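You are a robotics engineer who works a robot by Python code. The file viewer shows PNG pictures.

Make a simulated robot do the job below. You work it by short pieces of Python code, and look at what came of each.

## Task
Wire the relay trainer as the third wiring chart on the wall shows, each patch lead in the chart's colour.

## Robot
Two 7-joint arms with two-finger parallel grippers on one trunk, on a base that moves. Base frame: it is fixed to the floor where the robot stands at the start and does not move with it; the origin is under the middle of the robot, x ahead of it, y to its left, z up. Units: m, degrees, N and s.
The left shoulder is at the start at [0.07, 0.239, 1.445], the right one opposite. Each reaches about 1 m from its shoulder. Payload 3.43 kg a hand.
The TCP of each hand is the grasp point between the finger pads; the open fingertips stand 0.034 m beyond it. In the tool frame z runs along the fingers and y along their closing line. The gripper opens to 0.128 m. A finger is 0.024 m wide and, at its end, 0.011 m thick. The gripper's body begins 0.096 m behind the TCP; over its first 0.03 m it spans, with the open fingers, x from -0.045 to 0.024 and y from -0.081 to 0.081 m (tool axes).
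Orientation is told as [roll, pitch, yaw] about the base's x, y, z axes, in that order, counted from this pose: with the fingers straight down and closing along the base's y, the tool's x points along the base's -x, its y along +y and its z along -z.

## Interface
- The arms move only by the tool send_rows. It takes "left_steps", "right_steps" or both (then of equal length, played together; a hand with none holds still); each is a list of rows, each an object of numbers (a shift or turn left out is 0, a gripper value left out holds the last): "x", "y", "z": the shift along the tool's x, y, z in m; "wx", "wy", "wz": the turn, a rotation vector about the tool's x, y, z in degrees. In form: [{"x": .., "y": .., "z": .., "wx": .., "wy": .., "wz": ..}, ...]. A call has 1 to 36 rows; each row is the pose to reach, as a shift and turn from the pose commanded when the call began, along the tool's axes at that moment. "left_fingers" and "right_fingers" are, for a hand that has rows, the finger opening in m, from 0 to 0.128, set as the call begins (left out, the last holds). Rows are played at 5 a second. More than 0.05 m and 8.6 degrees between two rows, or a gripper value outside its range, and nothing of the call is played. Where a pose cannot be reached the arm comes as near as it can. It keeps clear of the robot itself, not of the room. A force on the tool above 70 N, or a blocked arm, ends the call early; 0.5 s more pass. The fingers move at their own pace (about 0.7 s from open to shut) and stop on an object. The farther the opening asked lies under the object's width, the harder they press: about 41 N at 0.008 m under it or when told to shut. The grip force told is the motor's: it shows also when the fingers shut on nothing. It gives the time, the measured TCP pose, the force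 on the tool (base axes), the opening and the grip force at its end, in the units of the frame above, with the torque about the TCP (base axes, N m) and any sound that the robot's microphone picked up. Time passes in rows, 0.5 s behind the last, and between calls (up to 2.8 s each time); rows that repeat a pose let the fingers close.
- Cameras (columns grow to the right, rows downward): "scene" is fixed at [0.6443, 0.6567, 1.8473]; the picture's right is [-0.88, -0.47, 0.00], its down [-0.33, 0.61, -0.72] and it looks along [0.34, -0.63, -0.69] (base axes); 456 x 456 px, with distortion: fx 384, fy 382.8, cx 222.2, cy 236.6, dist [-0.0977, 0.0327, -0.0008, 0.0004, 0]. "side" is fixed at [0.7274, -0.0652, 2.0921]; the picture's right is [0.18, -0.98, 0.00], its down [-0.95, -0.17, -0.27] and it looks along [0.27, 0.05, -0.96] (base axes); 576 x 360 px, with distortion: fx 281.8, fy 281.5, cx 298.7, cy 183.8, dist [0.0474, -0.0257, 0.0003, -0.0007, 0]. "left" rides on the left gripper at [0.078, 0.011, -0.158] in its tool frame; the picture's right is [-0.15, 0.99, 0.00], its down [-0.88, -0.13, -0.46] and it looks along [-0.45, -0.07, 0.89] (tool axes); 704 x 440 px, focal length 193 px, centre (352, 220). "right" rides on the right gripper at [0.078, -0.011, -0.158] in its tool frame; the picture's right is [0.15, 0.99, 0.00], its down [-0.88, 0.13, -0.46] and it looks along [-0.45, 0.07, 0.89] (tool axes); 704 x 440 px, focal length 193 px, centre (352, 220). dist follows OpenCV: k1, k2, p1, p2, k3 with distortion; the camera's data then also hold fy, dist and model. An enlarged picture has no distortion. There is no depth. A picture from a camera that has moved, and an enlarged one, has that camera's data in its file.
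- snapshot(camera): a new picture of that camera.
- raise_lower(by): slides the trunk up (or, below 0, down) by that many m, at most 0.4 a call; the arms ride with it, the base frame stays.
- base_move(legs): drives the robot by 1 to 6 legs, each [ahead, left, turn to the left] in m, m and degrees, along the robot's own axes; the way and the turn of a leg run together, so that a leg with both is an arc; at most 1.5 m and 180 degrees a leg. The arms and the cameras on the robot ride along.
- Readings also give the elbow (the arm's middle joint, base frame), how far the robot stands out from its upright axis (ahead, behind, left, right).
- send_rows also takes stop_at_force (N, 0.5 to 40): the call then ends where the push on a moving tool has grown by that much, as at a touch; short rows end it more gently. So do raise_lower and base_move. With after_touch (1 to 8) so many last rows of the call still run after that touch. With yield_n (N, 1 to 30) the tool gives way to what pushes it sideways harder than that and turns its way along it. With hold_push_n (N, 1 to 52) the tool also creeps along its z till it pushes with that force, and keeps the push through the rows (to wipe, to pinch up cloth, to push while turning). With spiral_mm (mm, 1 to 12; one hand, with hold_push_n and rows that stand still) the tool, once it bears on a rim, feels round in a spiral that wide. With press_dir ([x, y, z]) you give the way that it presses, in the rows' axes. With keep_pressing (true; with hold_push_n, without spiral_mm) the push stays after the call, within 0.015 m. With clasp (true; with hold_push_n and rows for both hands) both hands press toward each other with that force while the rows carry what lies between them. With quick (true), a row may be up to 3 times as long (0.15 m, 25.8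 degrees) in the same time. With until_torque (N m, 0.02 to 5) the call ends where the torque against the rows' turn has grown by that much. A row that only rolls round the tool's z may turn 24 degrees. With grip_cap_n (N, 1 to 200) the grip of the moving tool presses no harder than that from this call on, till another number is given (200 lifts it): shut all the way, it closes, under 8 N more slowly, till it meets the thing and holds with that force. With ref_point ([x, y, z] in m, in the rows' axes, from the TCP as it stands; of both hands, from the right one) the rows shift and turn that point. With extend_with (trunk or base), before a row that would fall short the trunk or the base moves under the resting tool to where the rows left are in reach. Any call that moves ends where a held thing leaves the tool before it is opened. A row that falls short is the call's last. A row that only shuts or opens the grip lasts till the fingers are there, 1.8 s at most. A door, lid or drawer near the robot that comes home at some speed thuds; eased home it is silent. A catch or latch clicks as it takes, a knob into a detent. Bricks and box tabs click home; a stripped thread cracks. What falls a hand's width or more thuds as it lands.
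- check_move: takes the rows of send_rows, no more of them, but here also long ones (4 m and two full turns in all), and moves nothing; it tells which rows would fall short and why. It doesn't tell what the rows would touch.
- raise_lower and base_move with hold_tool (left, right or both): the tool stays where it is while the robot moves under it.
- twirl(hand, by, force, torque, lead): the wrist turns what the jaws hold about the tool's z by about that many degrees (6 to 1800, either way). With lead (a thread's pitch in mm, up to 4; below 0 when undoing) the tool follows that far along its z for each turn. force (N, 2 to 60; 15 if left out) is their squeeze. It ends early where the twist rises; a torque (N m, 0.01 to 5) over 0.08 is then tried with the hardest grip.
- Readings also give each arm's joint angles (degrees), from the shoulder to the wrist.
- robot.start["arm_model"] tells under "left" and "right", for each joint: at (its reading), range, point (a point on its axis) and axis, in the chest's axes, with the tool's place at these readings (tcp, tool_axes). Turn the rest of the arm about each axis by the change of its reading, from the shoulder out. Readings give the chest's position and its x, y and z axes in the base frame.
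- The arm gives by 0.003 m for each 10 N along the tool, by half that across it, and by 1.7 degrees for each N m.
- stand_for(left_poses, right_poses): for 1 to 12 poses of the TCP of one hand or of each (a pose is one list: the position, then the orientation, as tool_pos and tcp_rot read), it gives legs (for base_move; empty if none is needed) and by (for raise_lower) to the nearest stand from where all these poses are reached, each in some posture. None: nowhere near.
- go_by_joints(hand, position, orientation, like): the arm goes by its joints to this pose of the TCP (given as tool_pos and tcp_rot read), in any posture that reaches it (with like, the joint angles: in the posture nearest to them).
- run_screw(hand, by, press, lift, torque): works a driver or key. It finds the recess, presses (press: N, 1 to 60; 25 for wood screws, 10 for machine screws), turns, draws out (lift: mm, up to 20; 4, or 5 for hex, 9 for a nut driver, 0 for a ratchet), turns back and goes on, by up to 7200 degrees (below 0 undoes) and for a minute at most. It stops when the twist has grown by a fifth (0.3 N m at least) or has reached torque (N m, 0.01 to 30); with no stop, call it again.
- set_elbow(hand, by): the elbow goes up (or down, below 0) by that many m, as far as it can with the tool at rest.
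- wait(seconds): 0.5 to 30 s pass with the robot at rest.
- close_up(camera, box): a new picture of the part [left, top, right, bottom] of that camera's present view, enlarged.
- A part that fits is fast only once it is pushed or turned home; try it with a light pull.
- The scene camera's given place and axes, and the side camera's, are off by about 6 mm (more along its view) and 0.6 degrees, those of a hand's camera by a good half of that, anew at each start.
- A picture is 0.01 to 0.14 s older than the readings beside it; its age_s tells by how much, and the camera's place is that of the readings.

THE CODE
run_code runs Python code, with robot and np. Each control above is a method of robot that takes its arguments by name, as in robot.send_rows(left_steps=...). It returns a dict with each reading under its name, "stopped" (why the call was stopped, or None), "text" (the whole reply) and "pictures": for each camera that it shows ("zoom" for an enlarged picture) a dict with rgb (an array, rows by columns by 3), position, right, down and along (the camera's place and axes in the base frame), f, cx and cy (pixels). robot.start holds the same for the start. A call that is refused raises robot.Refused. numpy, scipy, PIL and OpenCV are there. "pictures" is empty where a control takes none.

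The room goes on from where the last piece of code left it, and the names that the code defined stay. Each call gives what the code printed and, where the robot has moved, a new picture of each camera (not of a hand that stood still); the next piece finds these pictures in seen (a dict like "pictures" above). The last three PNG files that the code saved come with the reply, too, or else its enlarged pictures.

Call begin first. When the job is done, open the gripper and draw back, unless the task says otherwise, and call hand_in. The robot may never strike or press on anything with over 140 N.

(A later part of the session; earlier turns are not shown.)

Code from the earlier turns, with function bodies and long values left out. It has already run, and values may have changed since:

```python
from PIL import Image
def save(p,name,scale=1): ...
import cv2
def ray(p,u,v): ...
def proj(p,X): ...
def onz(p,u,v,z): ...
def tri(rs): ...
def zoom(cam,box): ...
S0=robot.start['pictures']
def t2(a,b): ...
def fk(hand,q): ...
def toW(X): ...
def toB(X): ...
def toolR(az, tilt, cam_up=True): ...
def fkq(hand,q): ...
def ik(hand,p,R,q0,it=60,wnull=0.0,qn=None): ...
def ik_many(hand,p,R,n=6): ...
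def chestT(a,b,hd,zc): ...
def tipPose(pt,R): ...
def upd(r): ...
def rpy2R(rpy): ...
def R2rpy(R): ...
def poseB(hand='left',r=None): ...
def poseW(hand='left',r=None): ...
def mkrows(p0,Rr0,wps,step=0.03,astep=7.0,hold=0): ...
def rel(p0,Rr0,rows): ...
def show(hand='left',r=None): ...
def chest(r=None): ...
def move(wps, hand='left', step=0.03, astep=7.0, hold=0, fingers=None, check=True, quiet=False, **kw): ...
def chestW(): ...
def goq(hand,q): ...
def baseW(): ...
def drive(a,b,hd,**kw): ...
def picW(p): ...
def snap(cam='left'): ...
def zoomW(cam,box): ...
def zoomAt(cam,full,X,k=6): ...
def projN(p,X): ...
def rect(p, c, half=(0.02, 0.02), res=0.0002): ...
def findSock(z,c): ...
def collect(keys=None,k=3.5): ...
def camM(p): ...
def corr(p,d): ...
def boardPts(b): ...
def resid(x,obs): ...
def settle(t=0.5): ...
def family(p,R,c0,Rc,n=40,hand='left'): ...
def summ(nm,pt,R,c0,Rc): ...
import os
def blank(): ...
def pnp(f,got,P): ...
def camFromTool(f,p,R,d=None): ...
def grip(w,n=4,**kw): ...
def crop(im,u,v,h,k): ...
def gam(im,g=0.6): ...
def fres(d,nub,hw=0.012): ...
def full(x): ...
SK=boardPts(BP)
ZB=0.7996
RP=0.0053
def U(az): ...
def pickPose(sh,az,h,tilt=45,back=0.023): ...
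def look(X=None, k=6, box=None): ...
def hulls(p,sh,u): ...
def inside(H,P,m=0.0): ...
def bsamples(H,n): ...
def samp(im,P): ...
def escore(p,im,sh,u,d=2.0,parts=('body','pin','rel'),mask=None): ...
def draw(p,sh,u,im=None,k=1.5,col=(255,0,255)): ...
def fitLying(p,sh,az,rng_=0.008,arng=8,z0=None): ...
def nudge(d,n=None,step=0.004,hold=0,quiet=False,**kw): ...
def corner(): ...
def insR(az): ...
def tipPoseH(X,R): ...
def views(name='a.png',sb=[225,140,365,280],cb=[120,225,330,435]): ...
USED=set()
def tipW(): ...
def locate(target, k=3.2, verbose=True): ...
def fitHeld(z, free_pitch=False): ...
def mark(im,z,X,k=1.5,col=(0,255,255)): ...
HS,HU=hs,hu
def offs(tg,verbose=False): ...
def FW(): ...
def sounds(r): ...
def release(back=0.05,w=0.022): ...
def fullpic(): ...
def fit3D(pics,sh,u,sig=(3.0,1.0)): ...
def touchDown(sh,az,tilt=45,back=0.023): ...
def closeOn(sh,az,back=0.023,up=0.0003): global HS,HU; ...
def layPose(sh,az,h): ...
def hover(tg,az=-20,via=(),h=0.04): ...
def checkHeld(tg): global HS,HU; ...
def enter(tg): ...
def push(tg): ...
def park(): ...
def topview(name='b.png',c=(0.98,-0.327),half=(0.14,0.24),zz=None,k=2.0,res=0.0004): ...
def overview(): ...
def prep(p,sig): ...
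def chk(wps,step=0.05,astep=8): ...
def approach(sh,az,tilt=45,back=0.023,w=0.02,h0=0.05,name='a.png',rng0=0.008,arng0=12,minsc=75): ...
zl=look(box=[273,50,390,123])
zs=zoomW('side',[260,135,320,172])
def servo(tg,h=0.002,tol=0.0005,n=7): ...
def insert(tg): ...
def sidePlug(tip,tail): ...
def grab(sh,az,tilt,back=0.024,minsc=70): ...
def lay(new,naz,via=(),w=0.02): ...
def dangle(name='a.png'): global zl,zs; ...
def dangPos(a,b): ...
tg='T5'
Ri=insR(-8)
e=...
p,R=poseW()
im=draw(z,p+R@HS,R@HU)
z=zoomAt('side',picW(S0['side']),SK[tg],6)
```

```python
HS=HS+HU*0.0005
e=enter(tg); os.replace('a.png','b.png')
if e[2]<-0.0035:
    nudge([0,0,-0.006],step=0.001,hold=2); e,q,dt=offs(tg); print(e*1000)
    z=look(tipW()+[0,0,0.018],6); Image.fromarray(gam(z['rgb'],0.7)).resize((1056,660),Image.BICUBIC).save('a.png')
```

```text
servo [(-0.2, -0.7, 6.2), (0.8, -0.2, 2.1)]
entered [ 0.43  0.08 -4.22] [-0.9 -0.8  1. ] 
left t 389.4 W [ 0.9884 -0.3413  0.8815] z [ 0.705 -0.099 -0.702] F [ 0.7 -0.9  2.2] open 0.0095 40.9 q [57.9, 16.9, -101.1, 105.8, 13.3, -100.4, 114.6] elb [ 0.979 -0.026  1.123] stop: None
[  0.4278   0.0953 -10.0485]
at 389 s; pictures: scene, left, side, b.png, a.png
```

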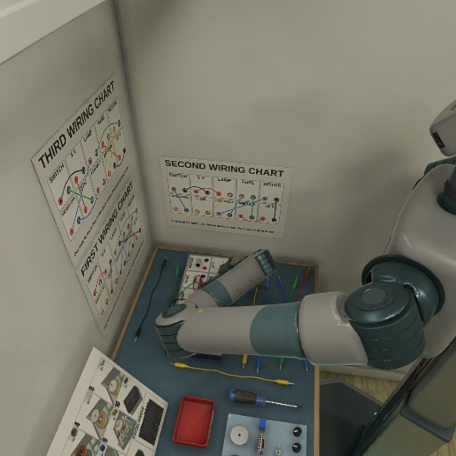

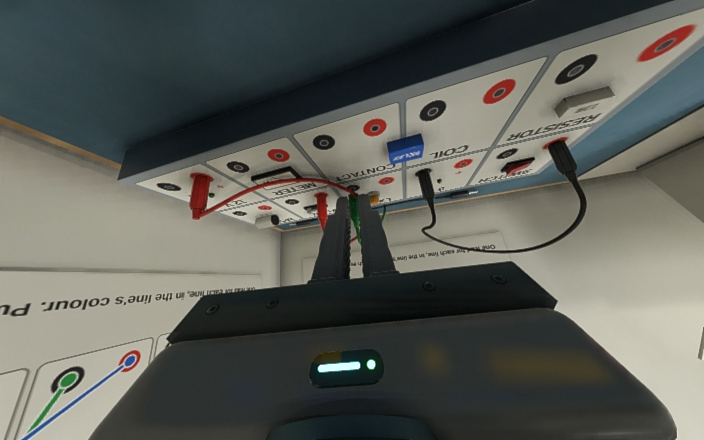

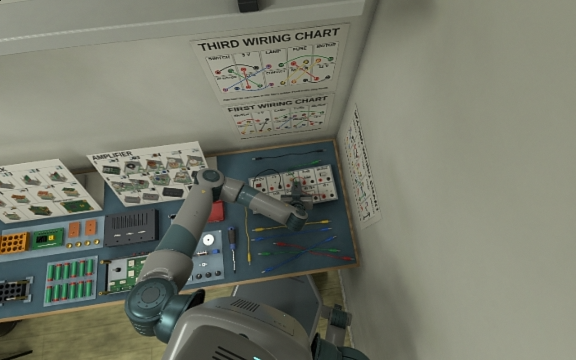

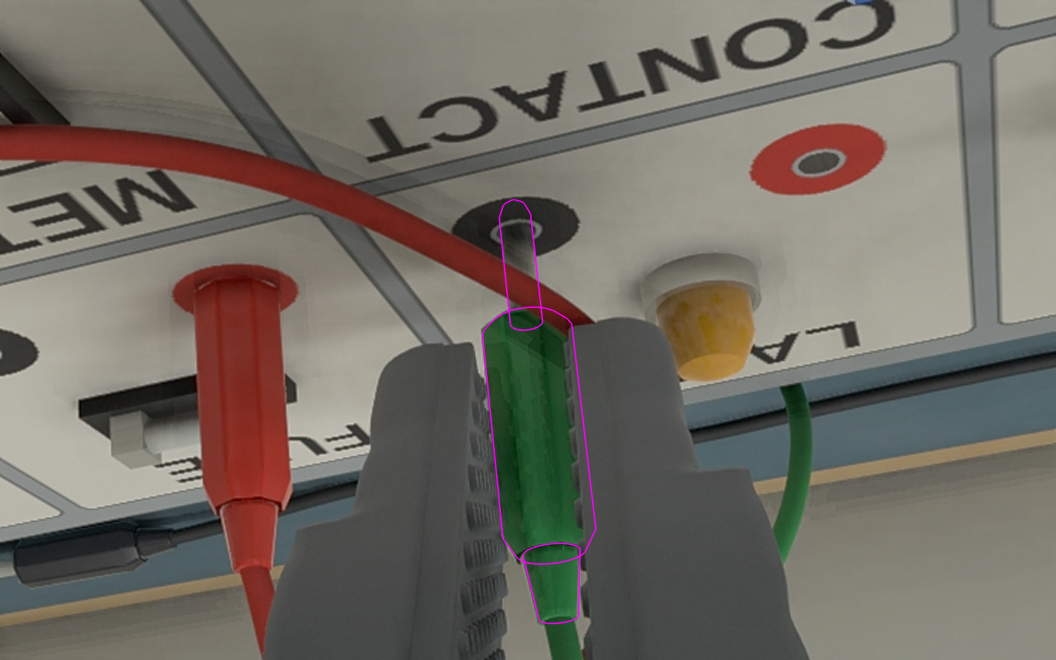

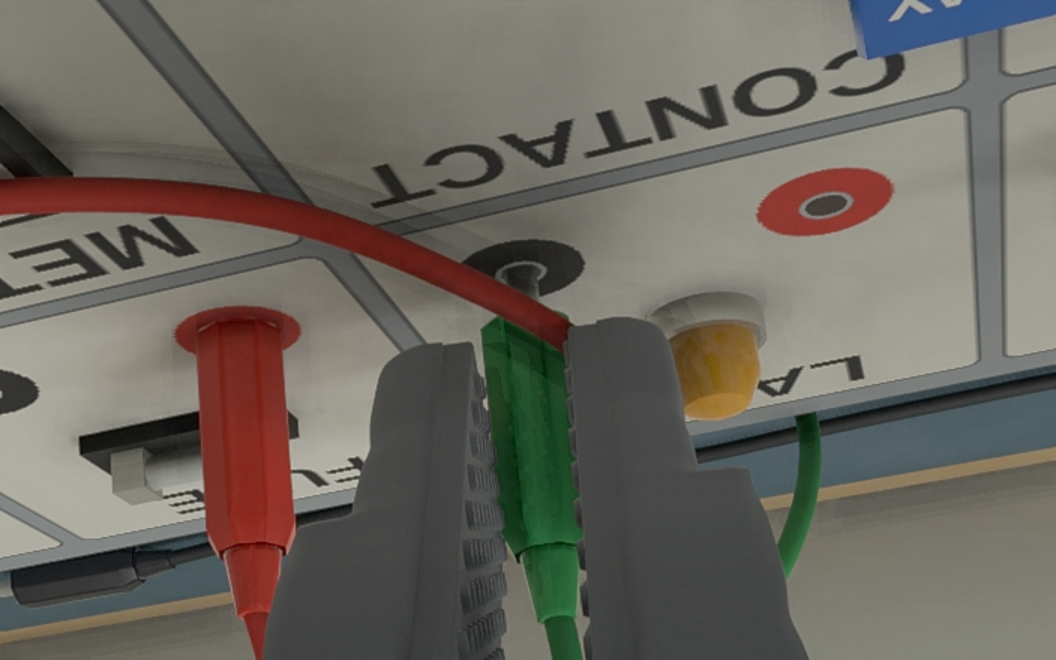

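```python
def push(tg,first=2):
    snapped=False; log=[]
    for i in range(12):
        r=nudge([0,0,-0.003 if i<first else -0.002],step=0.001,hold=3,quiet=True)
        e,q,dt=offs(tg); sn=sounds(r); F=FW()
        log.append((None if e is None else round(e[2]*1000,1),round(F[2],1),round(float(np.hypot(F[0],F[1])),1))+tuple(sn)+((r['stopped'],) if r['stopped'] else ()))
        if any('snap' in s_ or 'click' in s_ for s_ in sn): snapped=True
        if r['stopped'] or F[2]>19 or np.hypot(F[0],F[1])>12 or (snapped and F[2]>12): break
    print('  push',[tuple(float(x) if isinstance(x,(float,np.floating)) else x for x in l) for l in log])
    z=look(tipW()+[0,0,0.025],6); p,R=poseW(); PUSHIM.append(draw(z,p+R@HS,R@HU,k=1)); Image.fromarray(PUSHIM[-1]).save('a.png')
    return snapped
PUSHIM=[]
def finish(tg):
    USED.add(tg); release(); z=look(SK[tg]+[0,0,0.025],5)
    Image.fromarray(np.hstack([PUSHIM[-1],gam(z['rgb'],0.7)])).save('a.png')
ok=push(tg,0); print(ok)
if ok: finish(tg); views('b.png')
```

```text
push [(-11.5, 4.8, 1.0), (-12.4, 7.6, 1.5), (-13.1, 10.4, 2.1), (-15.7, 9.3, 1.2), (-17.5, 9.3, 2.7, 'heard: snap'), (-17.5, 11.8, 1.8), (-17.6, 17.7, 2.5)]
True
left t 401.1 W [ 0.955  -0.3356  0.9119] z [ 0.704 -0.102 -0.703] F [-1.3  0.  -0.2] open 0.0216 0.1 q [58.5, 15.9, -100.6, 112.8, 14.5, -108.0, 116.3] elb [ 0.979 -0.034  1.125] stop: None
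at 401 s; pictures: scene, left, side, a.png, b.png
```

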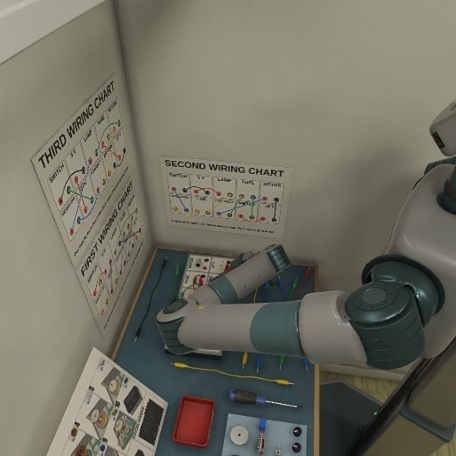

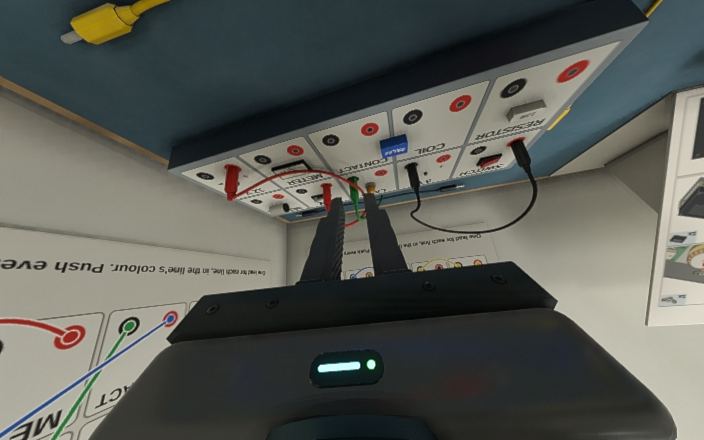

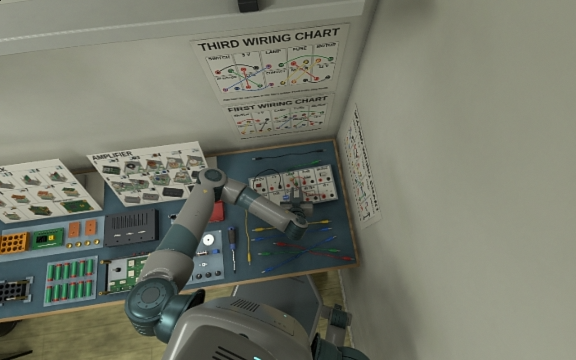

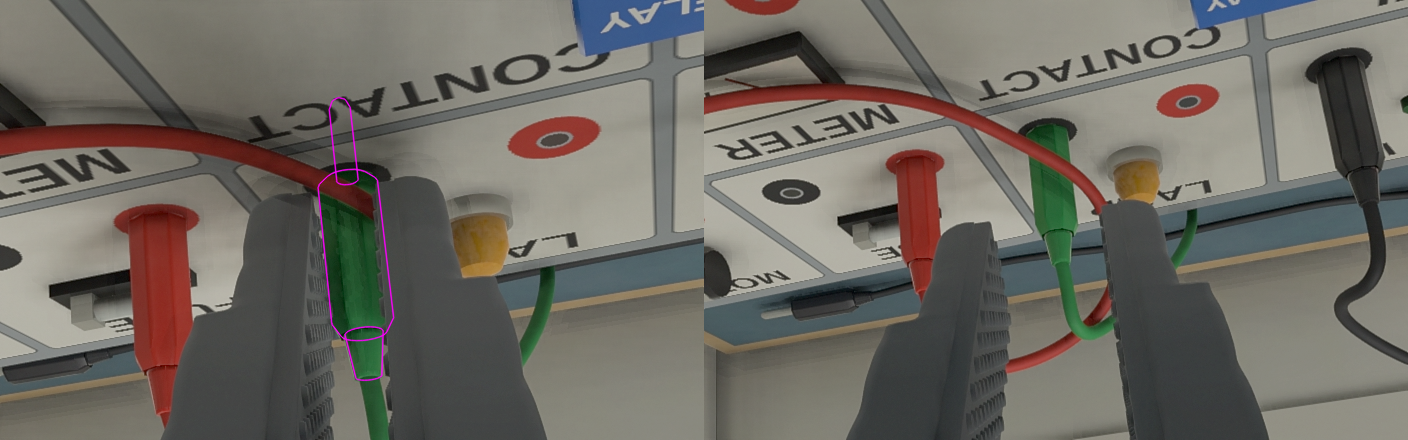

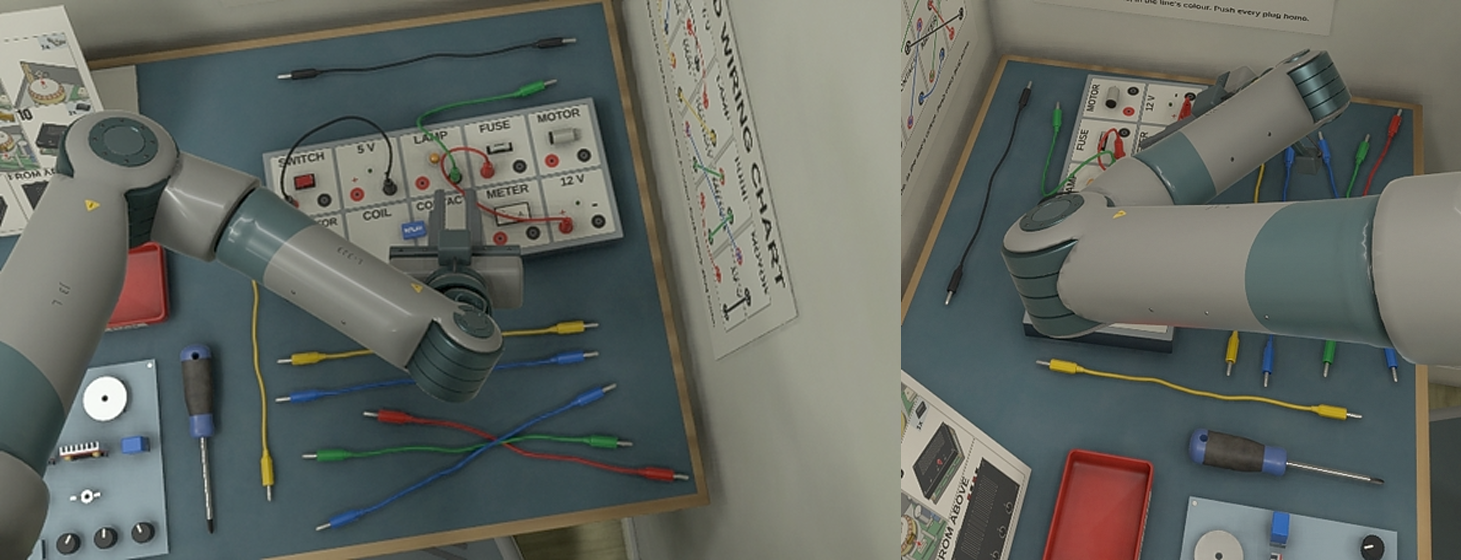

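```python
sh,az=sidePlug((557,82),(513,95)); print(sh,az)
p,R=poseW()
move([(p+[0,-0.01,0.10],R),([1.0,-0.38,1.03],toolR(-15,20,False)),([1.06,-0.42,1.02],toolR(-140,0,True)),pickPose(sh,az,0.15,8,0.020)],hold=1,fingers=0.019)
sh,az,sc=approach(sh,az,8,0.020,w=0.018,rng0=0.01)
```

```text
[ 1.1226 -0.4679  0.8049] -81.42786774196708
left t 406.9 W [ 1.1207 -0.4559  0.9828] z [ 0.012 -0.135 -0.991] F [-1.   0.5  0.2] open 0.0184 0.0 q [66.3, 6.9, -61.4, 59.6, 58.3, -90.3, 170.9] elb [ 0.988 -0.109  1.188] stop: None
left t 411.2 W [ 1.1204 -0.4542  0.8847] z [ 0.02  -0.133 -0.991] F [0.1 0.2 0.1] open 0.0184 0.0 q [60.7, 4.3, -63.3, 50.4, 54.6, -80.4, 165.9] elb [ 0.961 -0.124  1.151] stop: None
fit [ 1.1246 -0.4694  0.8049] -78.5 127
left t 413.8 W [ 1.1257 -0.457   0.8459] z [ 0.031 -0.145 -0.989] F [-0.4  0.8  0.6] open 0.0184 0.0 q [59.0, 1.8, -62.7, 43.4, 52.8, -75.1, 165.1] elb [ 0.946 -0.133  1.138] stop: None
fit [ 1.1256 -0.4693  0.8049] -78.5 127
at 414 s; pictures: scene, left, side, a.png
```

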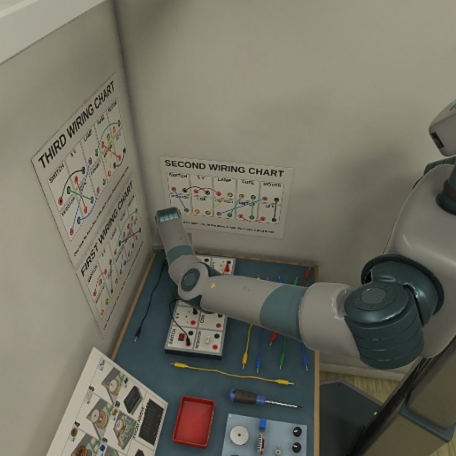

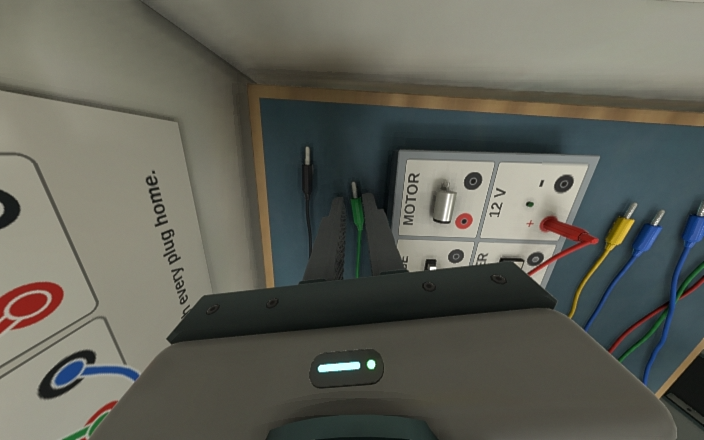

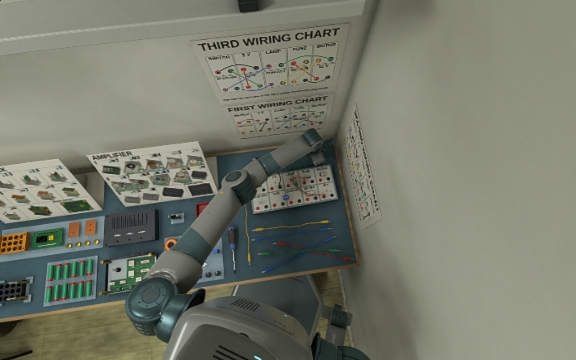

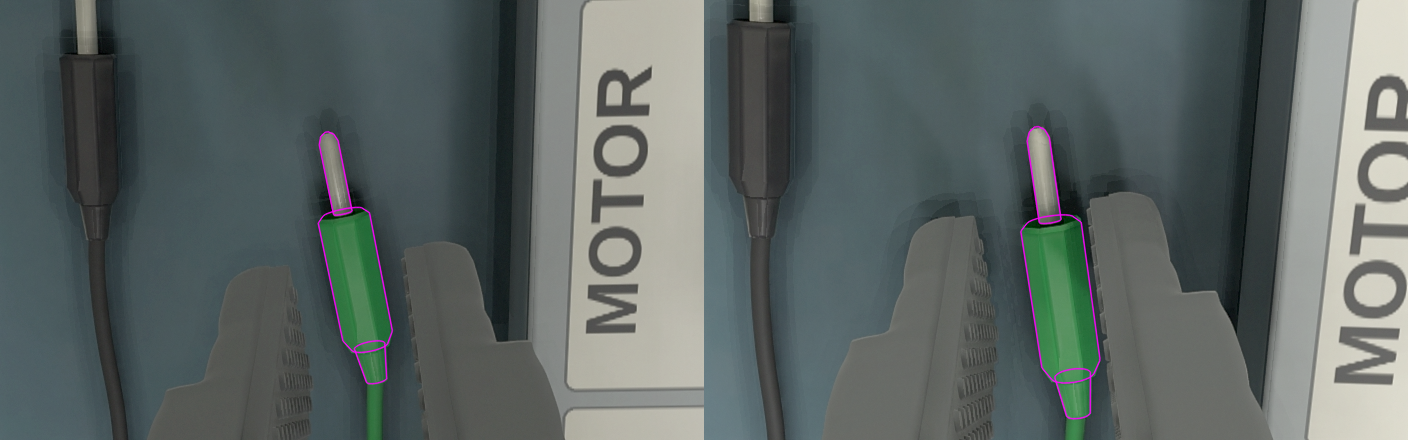

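```python
sh,az=grab(sh,az,8,0.020)
nudge([0.003,0,0.015],step=0.008)
sh=np.array([1.141,-0.495,ZB+RP]); az=-92
lay(sh,az)
move([pickPose(sh,az,0.08,46)],hold=1)
sh,az,sc=approach(sh,az,46)
```

```text
touch True corner h mm 0.4 behind 20.1 side 0.8 az -78.5 sc 126
closed 0.0095 40.7 HS [0.0072 0.     0.0317] HU [0.9905 0.     0.1374]
left t 420.5 W [ 1.1257 -0.4587  0.85  ] z [ 0.028 -0.135 -0.991] F [-0.3  0.4  0.2] open 0.0095 41.1 q [59.4, 1.1, -62.2, 42.4, 52.3, -76.0, 165.2] elb [ 0.948 -0.137  1.144] stop: None
CHECK: left hand would fall short: row 5, 6 (row 5: the arm is stretched; short by 0.006 m and 0.0 degrees; the last pose is in reach with the trunk moved by -0.05 m; with extend_with the robot looks for a place from which the rows are in reach)
Traceback (most recent call last):
  File "code67", line 5, in <module>
    lay(sh,az)
    ~~~^^^^^^^
  File "code57", line 3, in lay
    r=move(list(via)+[layPose(new,naz,0.015),layPose(new,naz,0.005)],step=0.008,stop_at_force=5,quiet=True); assert not r['stopped']
  File "code8", line 14, in move
    print('CHECK:',c); raise RuntimeError('out of reach')
                       ^^^^^^^^^^^^^^^^^^^^^^^^^^^^^^^^^^
RuntimeError: out of reach
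at 421 s; pictures: scene, left, side, 672_zoom.png, 674_zoom.png
```

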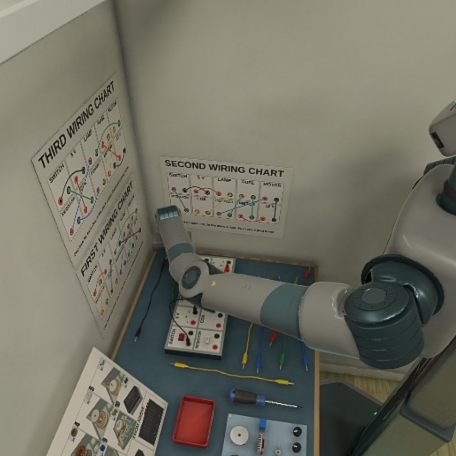

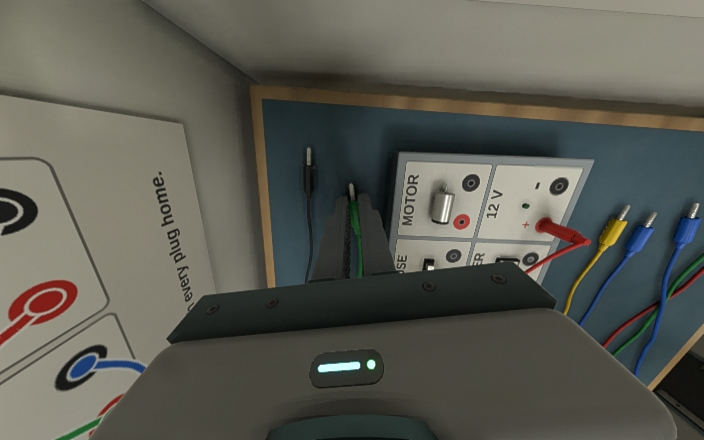

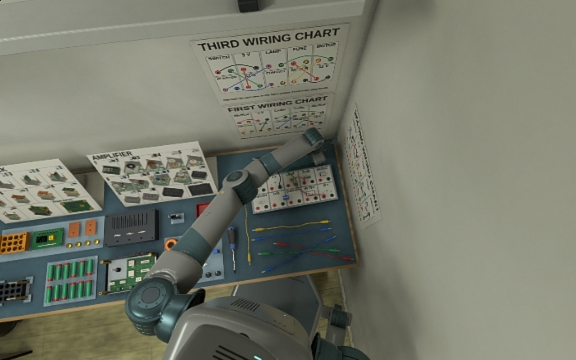

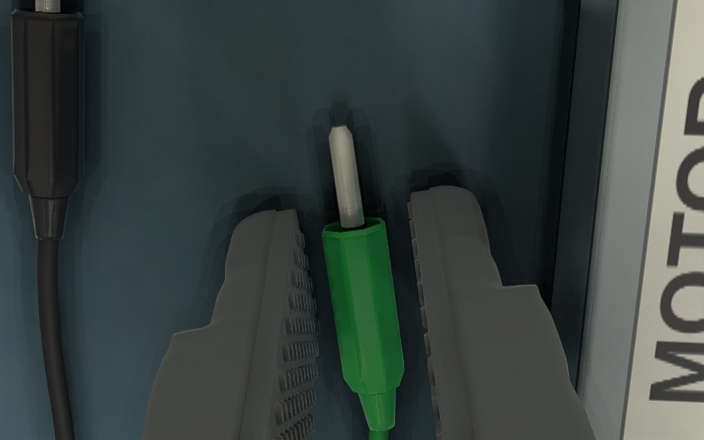

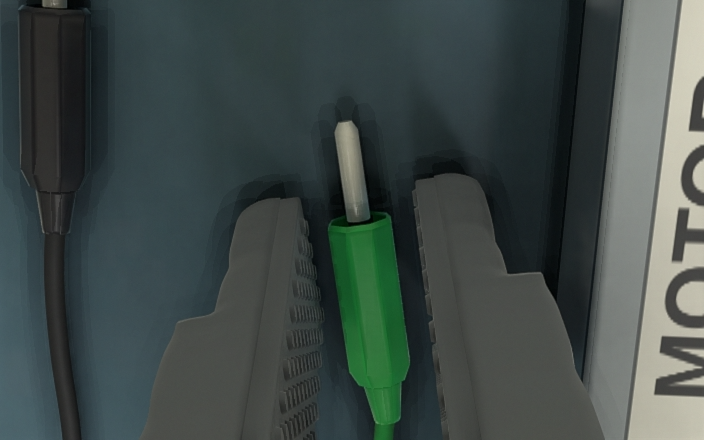

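```python
nudge([0,0,0.008],quiet=True)
r=upd(robot.raise_lower(by=-0.04,hold_tool='left')); show()
sh=np.array([1.141,-0.49,ZB+RP]); az=-92
lay(sh,az)
move([pickPose(sh,az,0.08,46)],hold=1)
sh,az,sc=approach(sh,az,46)
```

```text
left t 422.7 W [ 1.1252 -0.4573  0.8586] z [ 0.03  -0.134 -0.991] F [-0.7  0.2 -0.4] open 0.0095 41.0 q [61.3, 3.8, -61.7, 50.3, 53.4, -81.8, 168.9] elb [ 0.963 -0.124  1.116] stop: None
laid, corner h 0.0 True
left t 433.3 W [ 1.1446 -0.4499  0.9112] z [-0.021 -0.723 -0.691] F [ 0.1 -0.3  0.5] open 0.0196 0.1 q [47.8, 17.9, -44.3, 70.6, 68.3, -59.7, 142.6] elb [ 0.959 -0.001  1.05 ] stop: None
left t 435.6 W [ 1.1424 -0.4502  0.88  ] z [-0.024 -0.717 -0.697] F [ 0.5  0.9 -0.1] open 0.0196 0.0 q [46.4, 16.6, -44.4, 67.2, 68.2, -57.9, 139.6] elb [ 0.951 -0.002  1.039] stop: None
fit [ 1.1412 -0.4904  0.8049] -92.0 122
left t 438.3 W [ 1.1432 -0.4527  0.8443] z [-0.033 -0.719 -0.695] F [0.6 0.8 0.7] open 0.0196 0.2 q [45.2, 14.5, -43.8, 61.2, 69.7, -55.4, 134.0] elb [ 0.943 -0.019  1.029] stop: None
fit [ 1.1411 -0.4911  0.8049] -92.1 117
at 439 s; pictures: scene, right, left, side, a.png
```

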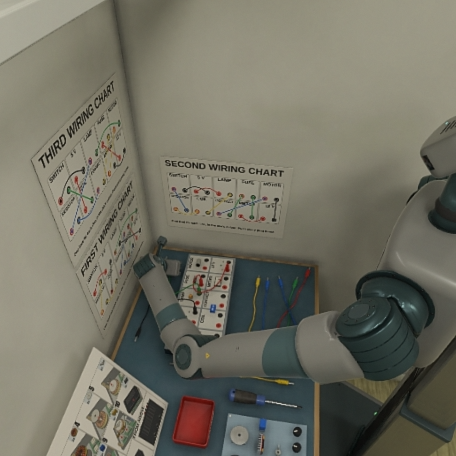

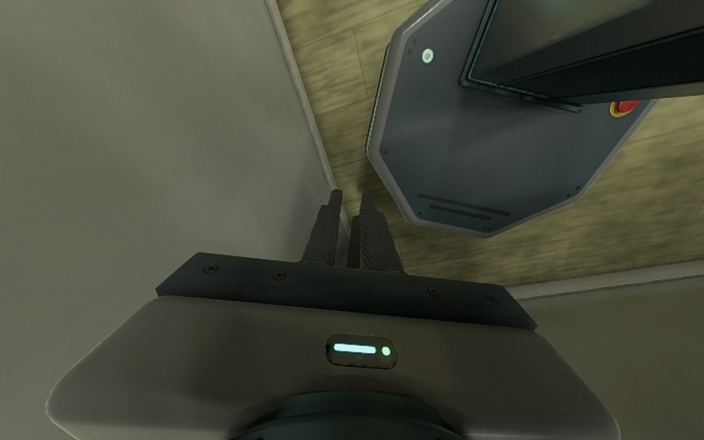

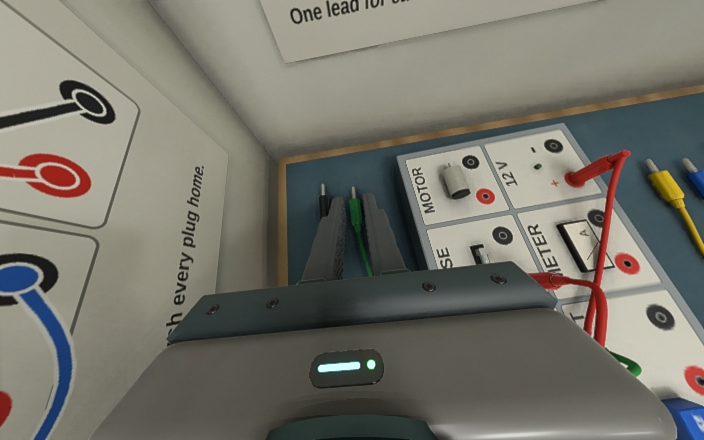

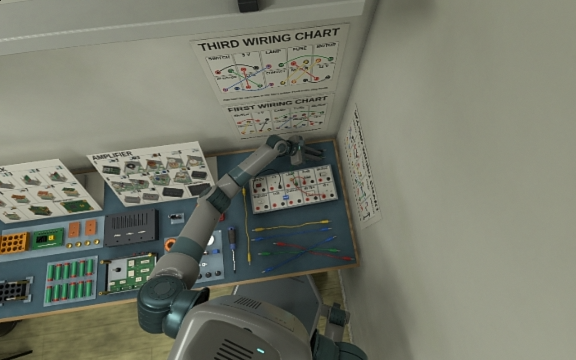

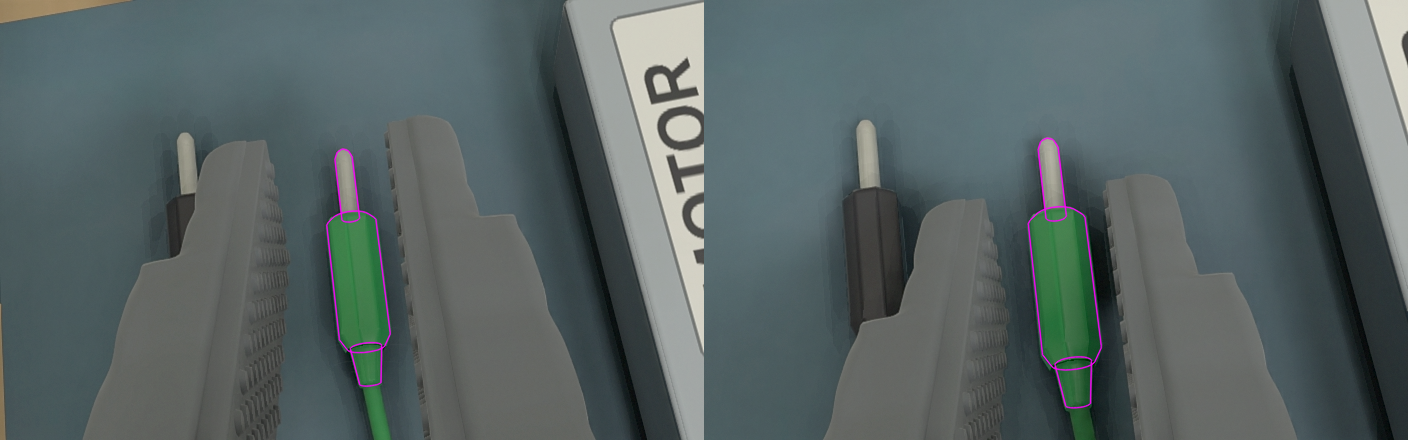

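```python
sh,az=grab(sh,az,46)
nudge([0,0.005,0.04],step=0.01)
tg='T9'
hover(tg,-18,via=[tipPoseH([1.125,-0.47,0.90],toolR(-115,15,True)),tipPoseH([1.11,-0.455,0.90],insR(-25)),tipPoseH([1.05,-0.49,0.89],insR(-18))],h=0.04)
views('b.png')
```

```text
touch True corner h mm -0.5 behind 23.5 side 1.6 az -91.5 sc 121
closed 0.0102 40.5 HS [0.0081 0.     0.0493] HU [0.6921 0.     0.7218]
left t 445.9 W [ 1.144  -0.4463  0.8715] z [-0.019 -0.719 -0.695] F [-0.2  0.2  0.5] open 0.0102 41.0 q [45.6, 16.9, -44.3, 66.8, 68.7, -56.8, 138.0] elb [0.948 0.002 1.034] stop: None
left t 452.7 W [ 0.9924 -0.488   0.9333] z [ 0.654 -0.211 -0.727] F [ 0.3 -0.2 -0.5] open 0.0099 41.4 q [68.9, 4.2, -96.0, 93.8, 25.7, -93.8, 102.5] elb [ 0.98  -0.134  1.153] stop: None
left t 454.7 W [ 0.9953 -0.4892  0.9008] z [ 0.662 -0.214 -0.718] F [-0.2 -0.3  0.1] open 0.0099 40.9 q [66.9, 3.9, -98.3, 91.0, 23.2, -90.9, 103.8] elb [ 0.968 -0.131  1.136] stop: None
held fit [ 0.42 -0.57 -0.56] 25.3 opening 0.0099
rings ['T7', 'T8', 'T9', 'B9'] rms px 0.02 tip err mm [0.57 0.11 1.08] rot [-0.05 -0.13 -0.07]
tip - socket [ 1.38 -1.61  8.83]
at 455 s; pictures: scene, left, side, a.png, b.png
```

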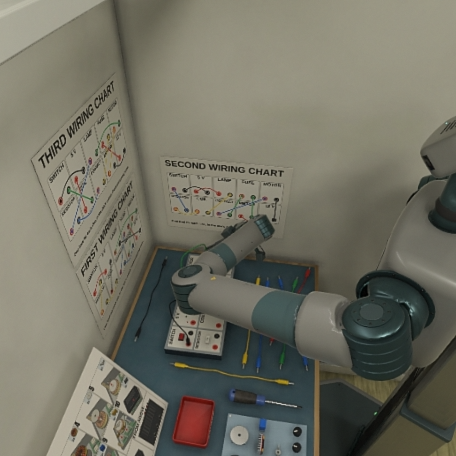

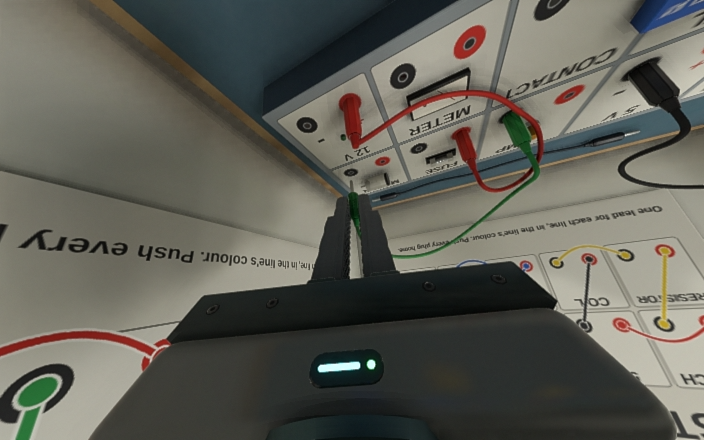

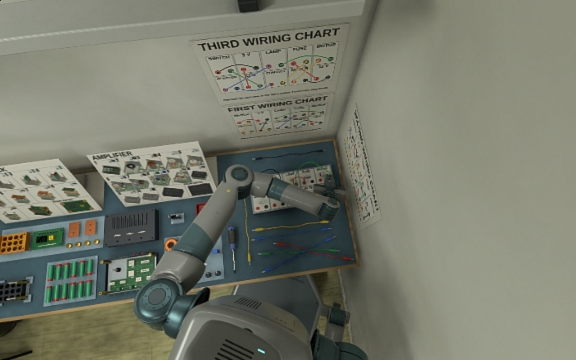

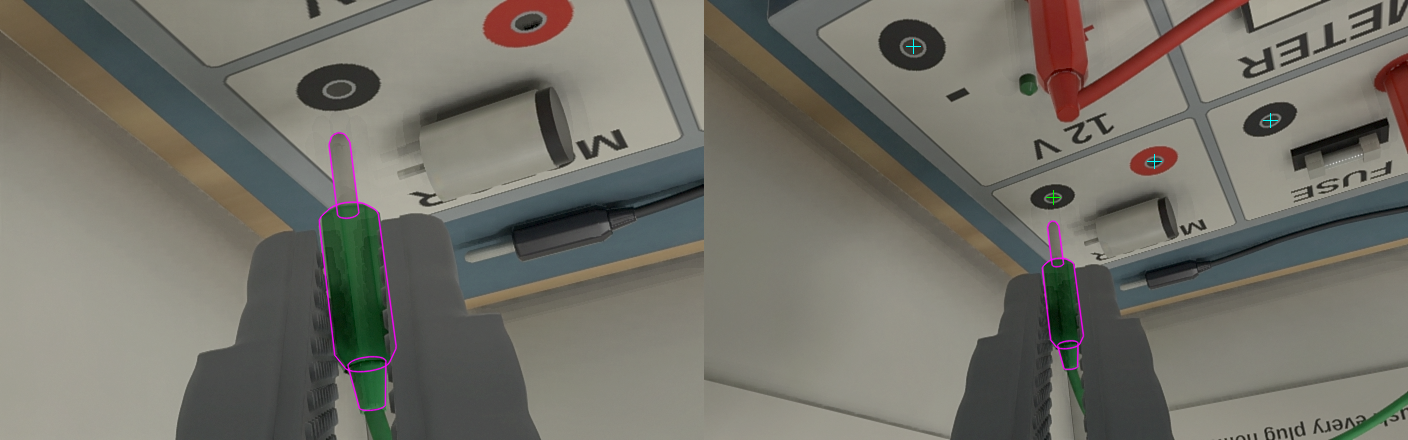

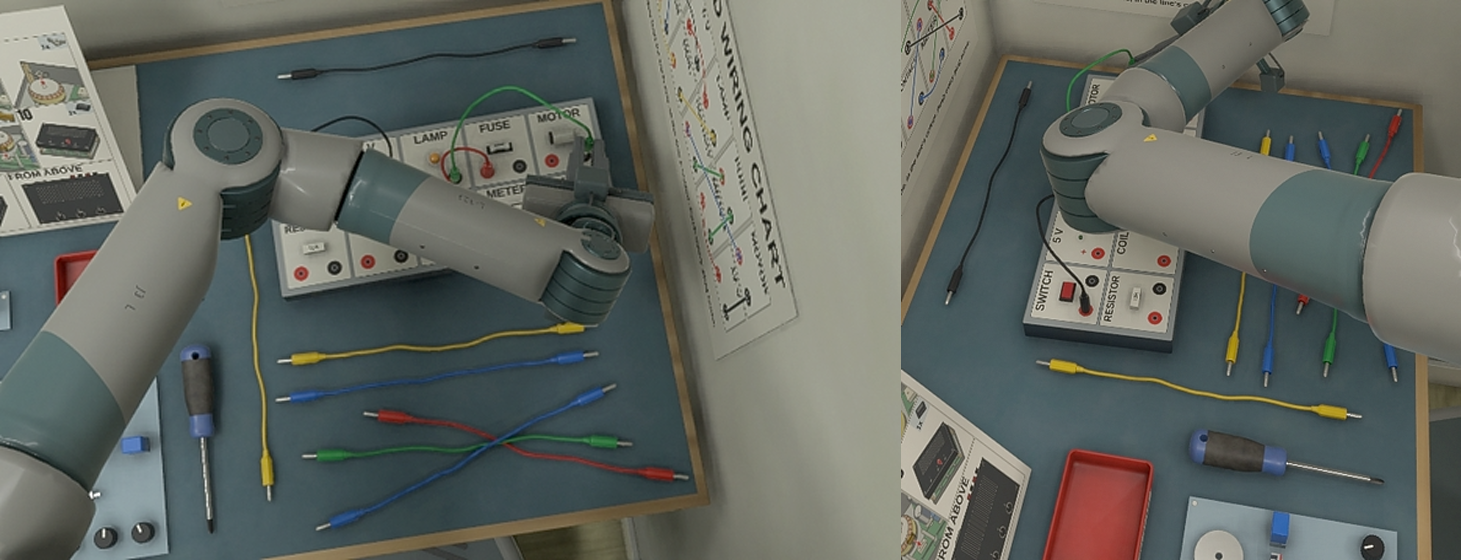

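```python
def insert(tg):
    e=enter(tg)
    if e[2]<-0.0033:
        ok=push(tg); print('snapped',ok)
        if ok: finish(tg)
        return ok
    return False
ok=insert(tg)
```

```text
servo [(1.4, -1.6, 8.8), (-0.5, -0.2, 2.1), (0.8, -0.1, 2.4), (1.0, 0.8, 2.6), (0.4, -0.3, 2.2)]
entered [ 1.05 -0.61 -4.54] [ 1.4  0.6 -1. ] stopped
  push [(-6.5, 2.6, 2.1), (-8.6, 3.0, 2.3), (-10.5, 2.9, 2.2), (-11.8, 6.3, 3.3), (-12.5, 8.0, 3.5), (-13.1, 10.3, 4.2), (-14.2, 13.5, 3.3), (-17.6, 10.3, 4.5, 'heard: snap'), (-18.3, 11.5, 4.0), (-18.4, 15.3, 4.5)]
snapped True
left t 475.7 W [ 0.9603 -0.476   0.9131] z [ 0.662 -0.217 -0.717] F [ 0.6 -0.1  0. ] open 0.0216 0.1 q [65.1, 3.8, -96.9, 97.3, 21.6, -97.5, 104.7] elb [ 0.965 -0.128  1.126] stop: None
at 476 s; pictures: scene, left, side, a.png
```

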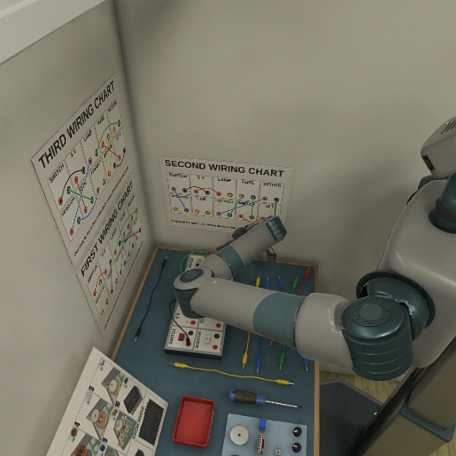

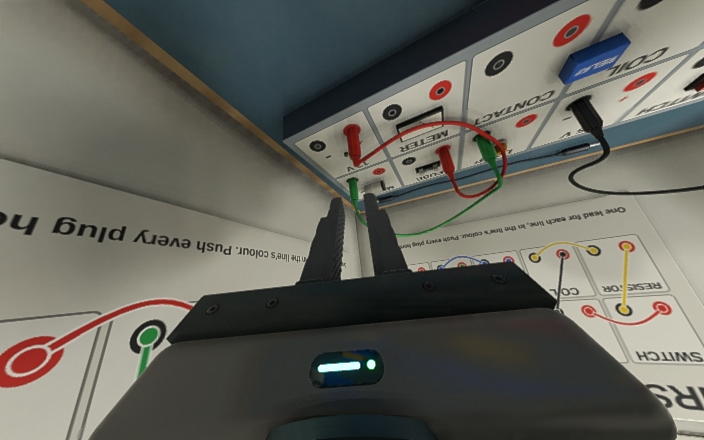

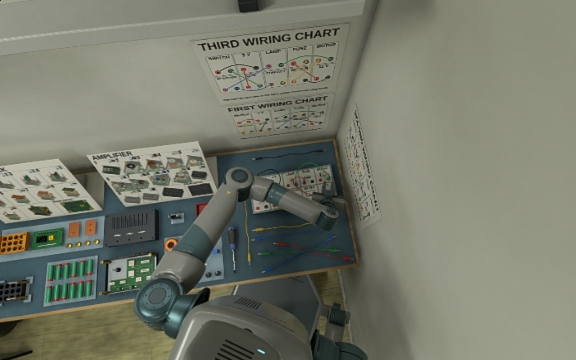

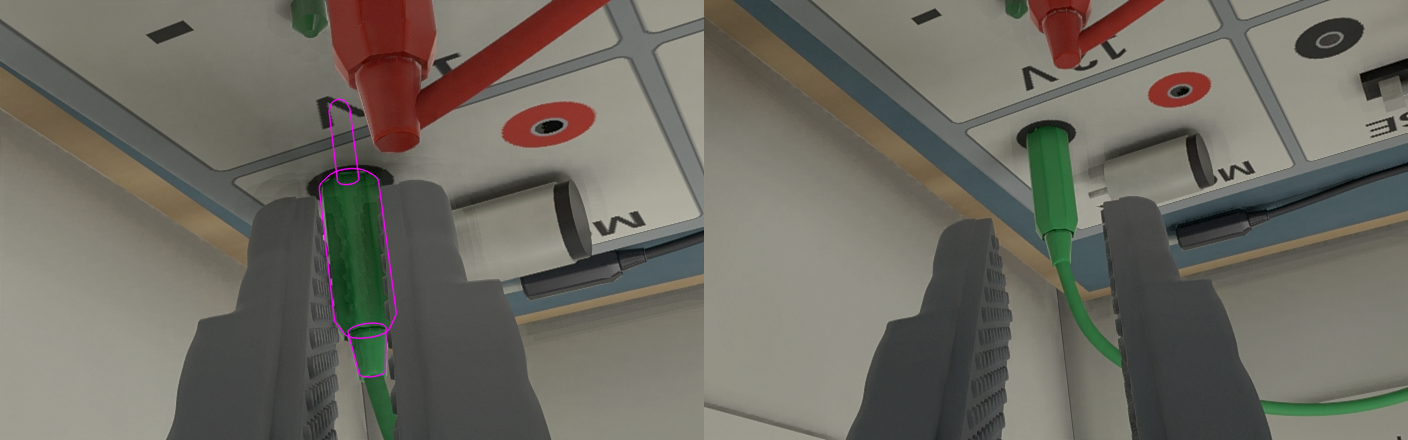

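```python
p,R=poseW()
move([(p+[-0.01,0.03,0.06],R)])
upd(robot.raise_lower(by=0.10)); a0,b0,h0=baseW(); drive(a0-0.04,b0,h0); show()
sh,az=sidePlug((598,325),(548,331)); print(sh,az)
move([([0.87,-0.40,1.02],toolR(-140,0,True)),pickPose(sh,az,0.12,45)],hold=1,fingers=0.02)
sh,az,sc=approach(sh,az,45,rng0=0.01)
```

```text
left t 476.7 W [ 0.9505 -0.447   0.9699] z [ 0.661 -0.217 -0.718] F [0.1 0.7 0.6] open 0.0216 0.2 q [69.2, 6.6, -94.4, 107.8, 26.1, -104.8, 105.8] elb [ 0.984 -0.117  1.151] stop: None
base [  0.41   -0.125 -28.   ] None
left t 480.1 W [ 0.9116 -0.4495  1.0684] z [ 0.661 -0.215 -0.719] F [ 0.3  0.4 -0.4] open 0.0216 0.0 q [69.1, 6.5, -94.5, 107.5, 26.0, -104.7, 105.8] elb [ 0.947 -0.116  1.254] stop: None
[ 0.8284 -0.4626  0.8049] -91.93569282966128
left t 485.6 W [ 0.8301 -0.4221  0.9539] z [-0.021 -0.708 -0.706] F [-0.   0.2  0.6] open 0.0197 0.0 q [16.2, 12.6, -41.2, 111.6, 33.8, -70.6, 164.4] elb [0.743 0.055 1.009] stop: None
left t 488.8 W [ 0.8281 -0.4259  0.8824] z [-0.024 -0.707 -0.707] F [-0.2  0.4 -0.8] open 0.0197 0.1 q [10.0, 8.0, -35.9, 101.7, 32.7, -64.2, 151.9] elb [0.692 0.044 0.994] stop: None
fit [ 0.8277 -0.4633  0.8049] -92.9 132
left t 491.5 W [ 0.8304 -0.4239  0.8459] z [-0.031 -0.705 -0.708] F [ 0.3 -0.  -0.1] open 0.0197 0.1 q [9.4, 7.9, -36.0, 96.1, 34.5, -59.6, 147.7] elb [0.687 0.046 0.994] stop: None
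fit [ 0.8298 -0.4637  0.8049] -92.6 130
at 492 s; pictures: scene, right, left, side, a.png
```

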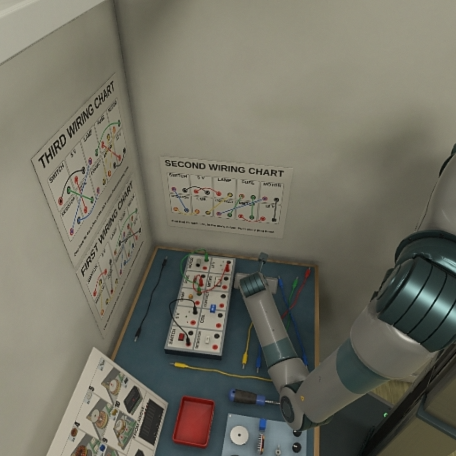

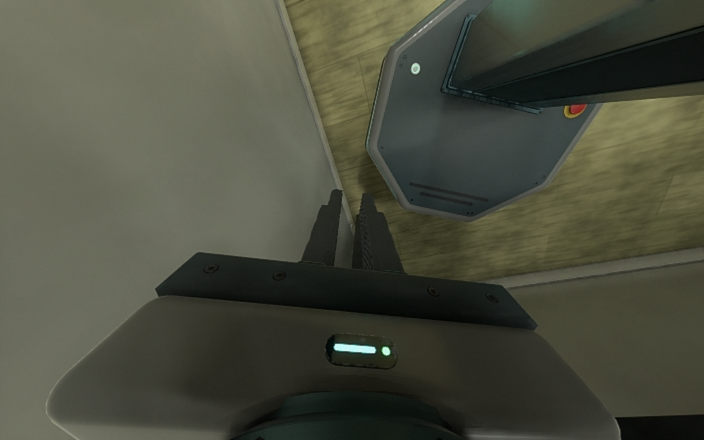

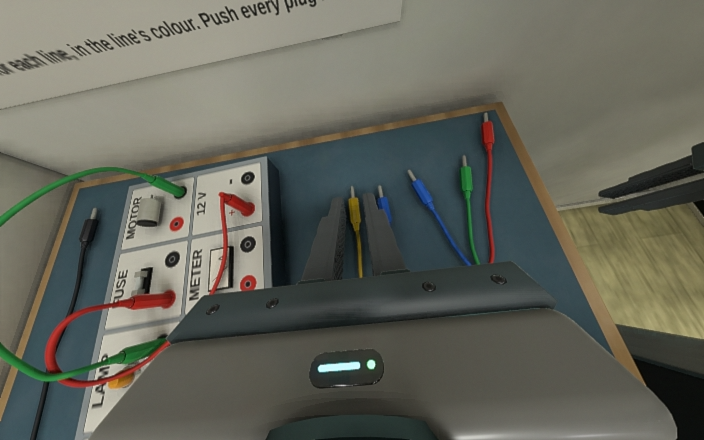

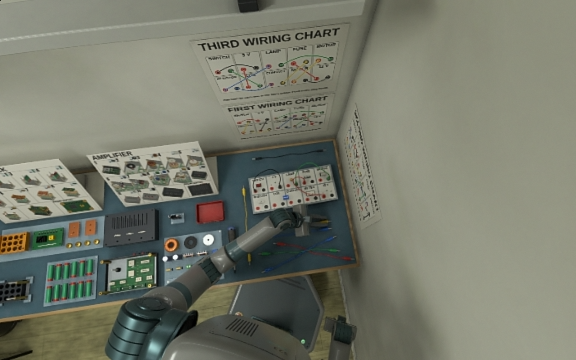

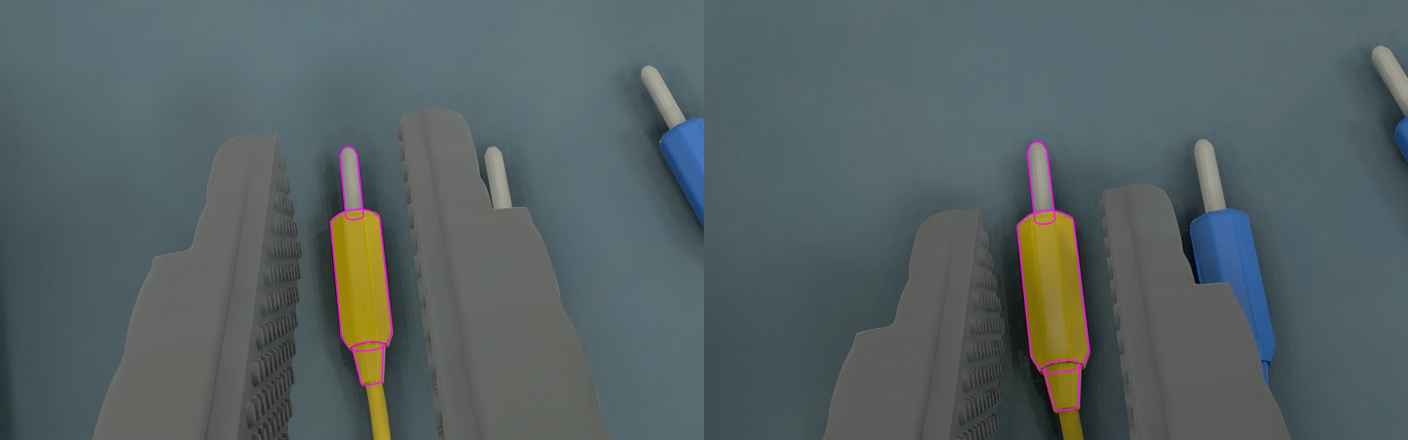

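```python
sh,az=grab(sh,az,45)
nudge([0,0.005,0.04],step=0.01)
Rd=toolR(-125,0,True)
move([tipPoseH([0.835,-0.41,0.96],toolR(-100,25,True)),tipPoseH([0.83,-0.33,1.05],toolR(-115,10,True)),tipPoseH([0.81,-0.34,1.09],Rd)],step=0.02,astep=6,hold=1); settle(2)
def dangle(name='a.png'):
    global zl,zs,zc
    X=tipW()+[0.02,0.04,-0.18]
    zl=look(X,3); zs=zoomAt('side',picW(S0['side']),X+[0,0,0.05],4); zc=zoomAt('scene',picW(S0['scene']),X+[0,0,0.05],3.5)
    Image.fromarray(np.hstack([gam(zl['rgb'],0.7),gam(cv2.resize(zs['rgb'],(704,440)),0.7),gam(cv2.resize(zc['rgb'],(440,440)),0.7)])).save(name)
dangle()
```

```text
touch True corner h mm 0.5 behind 25.0 side -1.8 az -92.5 sc 129
closed 0.0096 41.9 HS [0.0074 0.     0.0477] HU [0.7083 0.     0.7059]
left t 499.2 W [ 0.8294 -0.4194  0.873 ] z [-0.03  -0.705 -0.708] F [-1.5 -1.3 -0.2] open 0.0096 40.9 q [9.3, 8.0, -34.8, 100.7, 33.8, -63.9, 149.6] elb [0.684 0.045 0.994] stop: None
CHECK: left hand would fall short: row 14, 15, 16, 17, 18 (row 14: joint 6, 7 at its end (1 is at the shoulder); short by 0.017 m and 3.0 degrees; another posture of the arm reaches the last pose; with extend_with the robot looks for a place from which the rows are in reach)
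Traceback (most recent call last):
  File "code72", line 5, in <module>
    move([tipPoseH([0.835,-0.41,0.96],toolR(-100,25,True)),tipPoseH([0.83,-0.33,1.05],toolR(-115,10,True)),tipPoseH([0.81,-0.34,1.09],Rd)],step=0.02,astep=6,hold=1); settle(2)
    ~~~~^^^^^^^^^^^^^^^^^^^^^^^^^^^^^^^^^^^^^^^^^^^^^^^^^^^^^^^^^^^^^^^^^^^^^^^^^^^^^^^^^^^^^^^^^^^^^^^^^^^^^^^^^^^^^^^^^^^^^^^^^^^^^^^^^^^^^^^^^^^^^^^^^^^^^^^^^^^^
  File "code8", line 14, in move
    print('CHECK:',c); raise RuntimeError('out of reach')
                       ^^^^^^^^^^^^^^^^^^^^^^^^^^^^^^^^^^
RuntimeError: out of reach
at 499 s; pictures: scene, left, side, 772_zoom.png, 774_zoom.png
```

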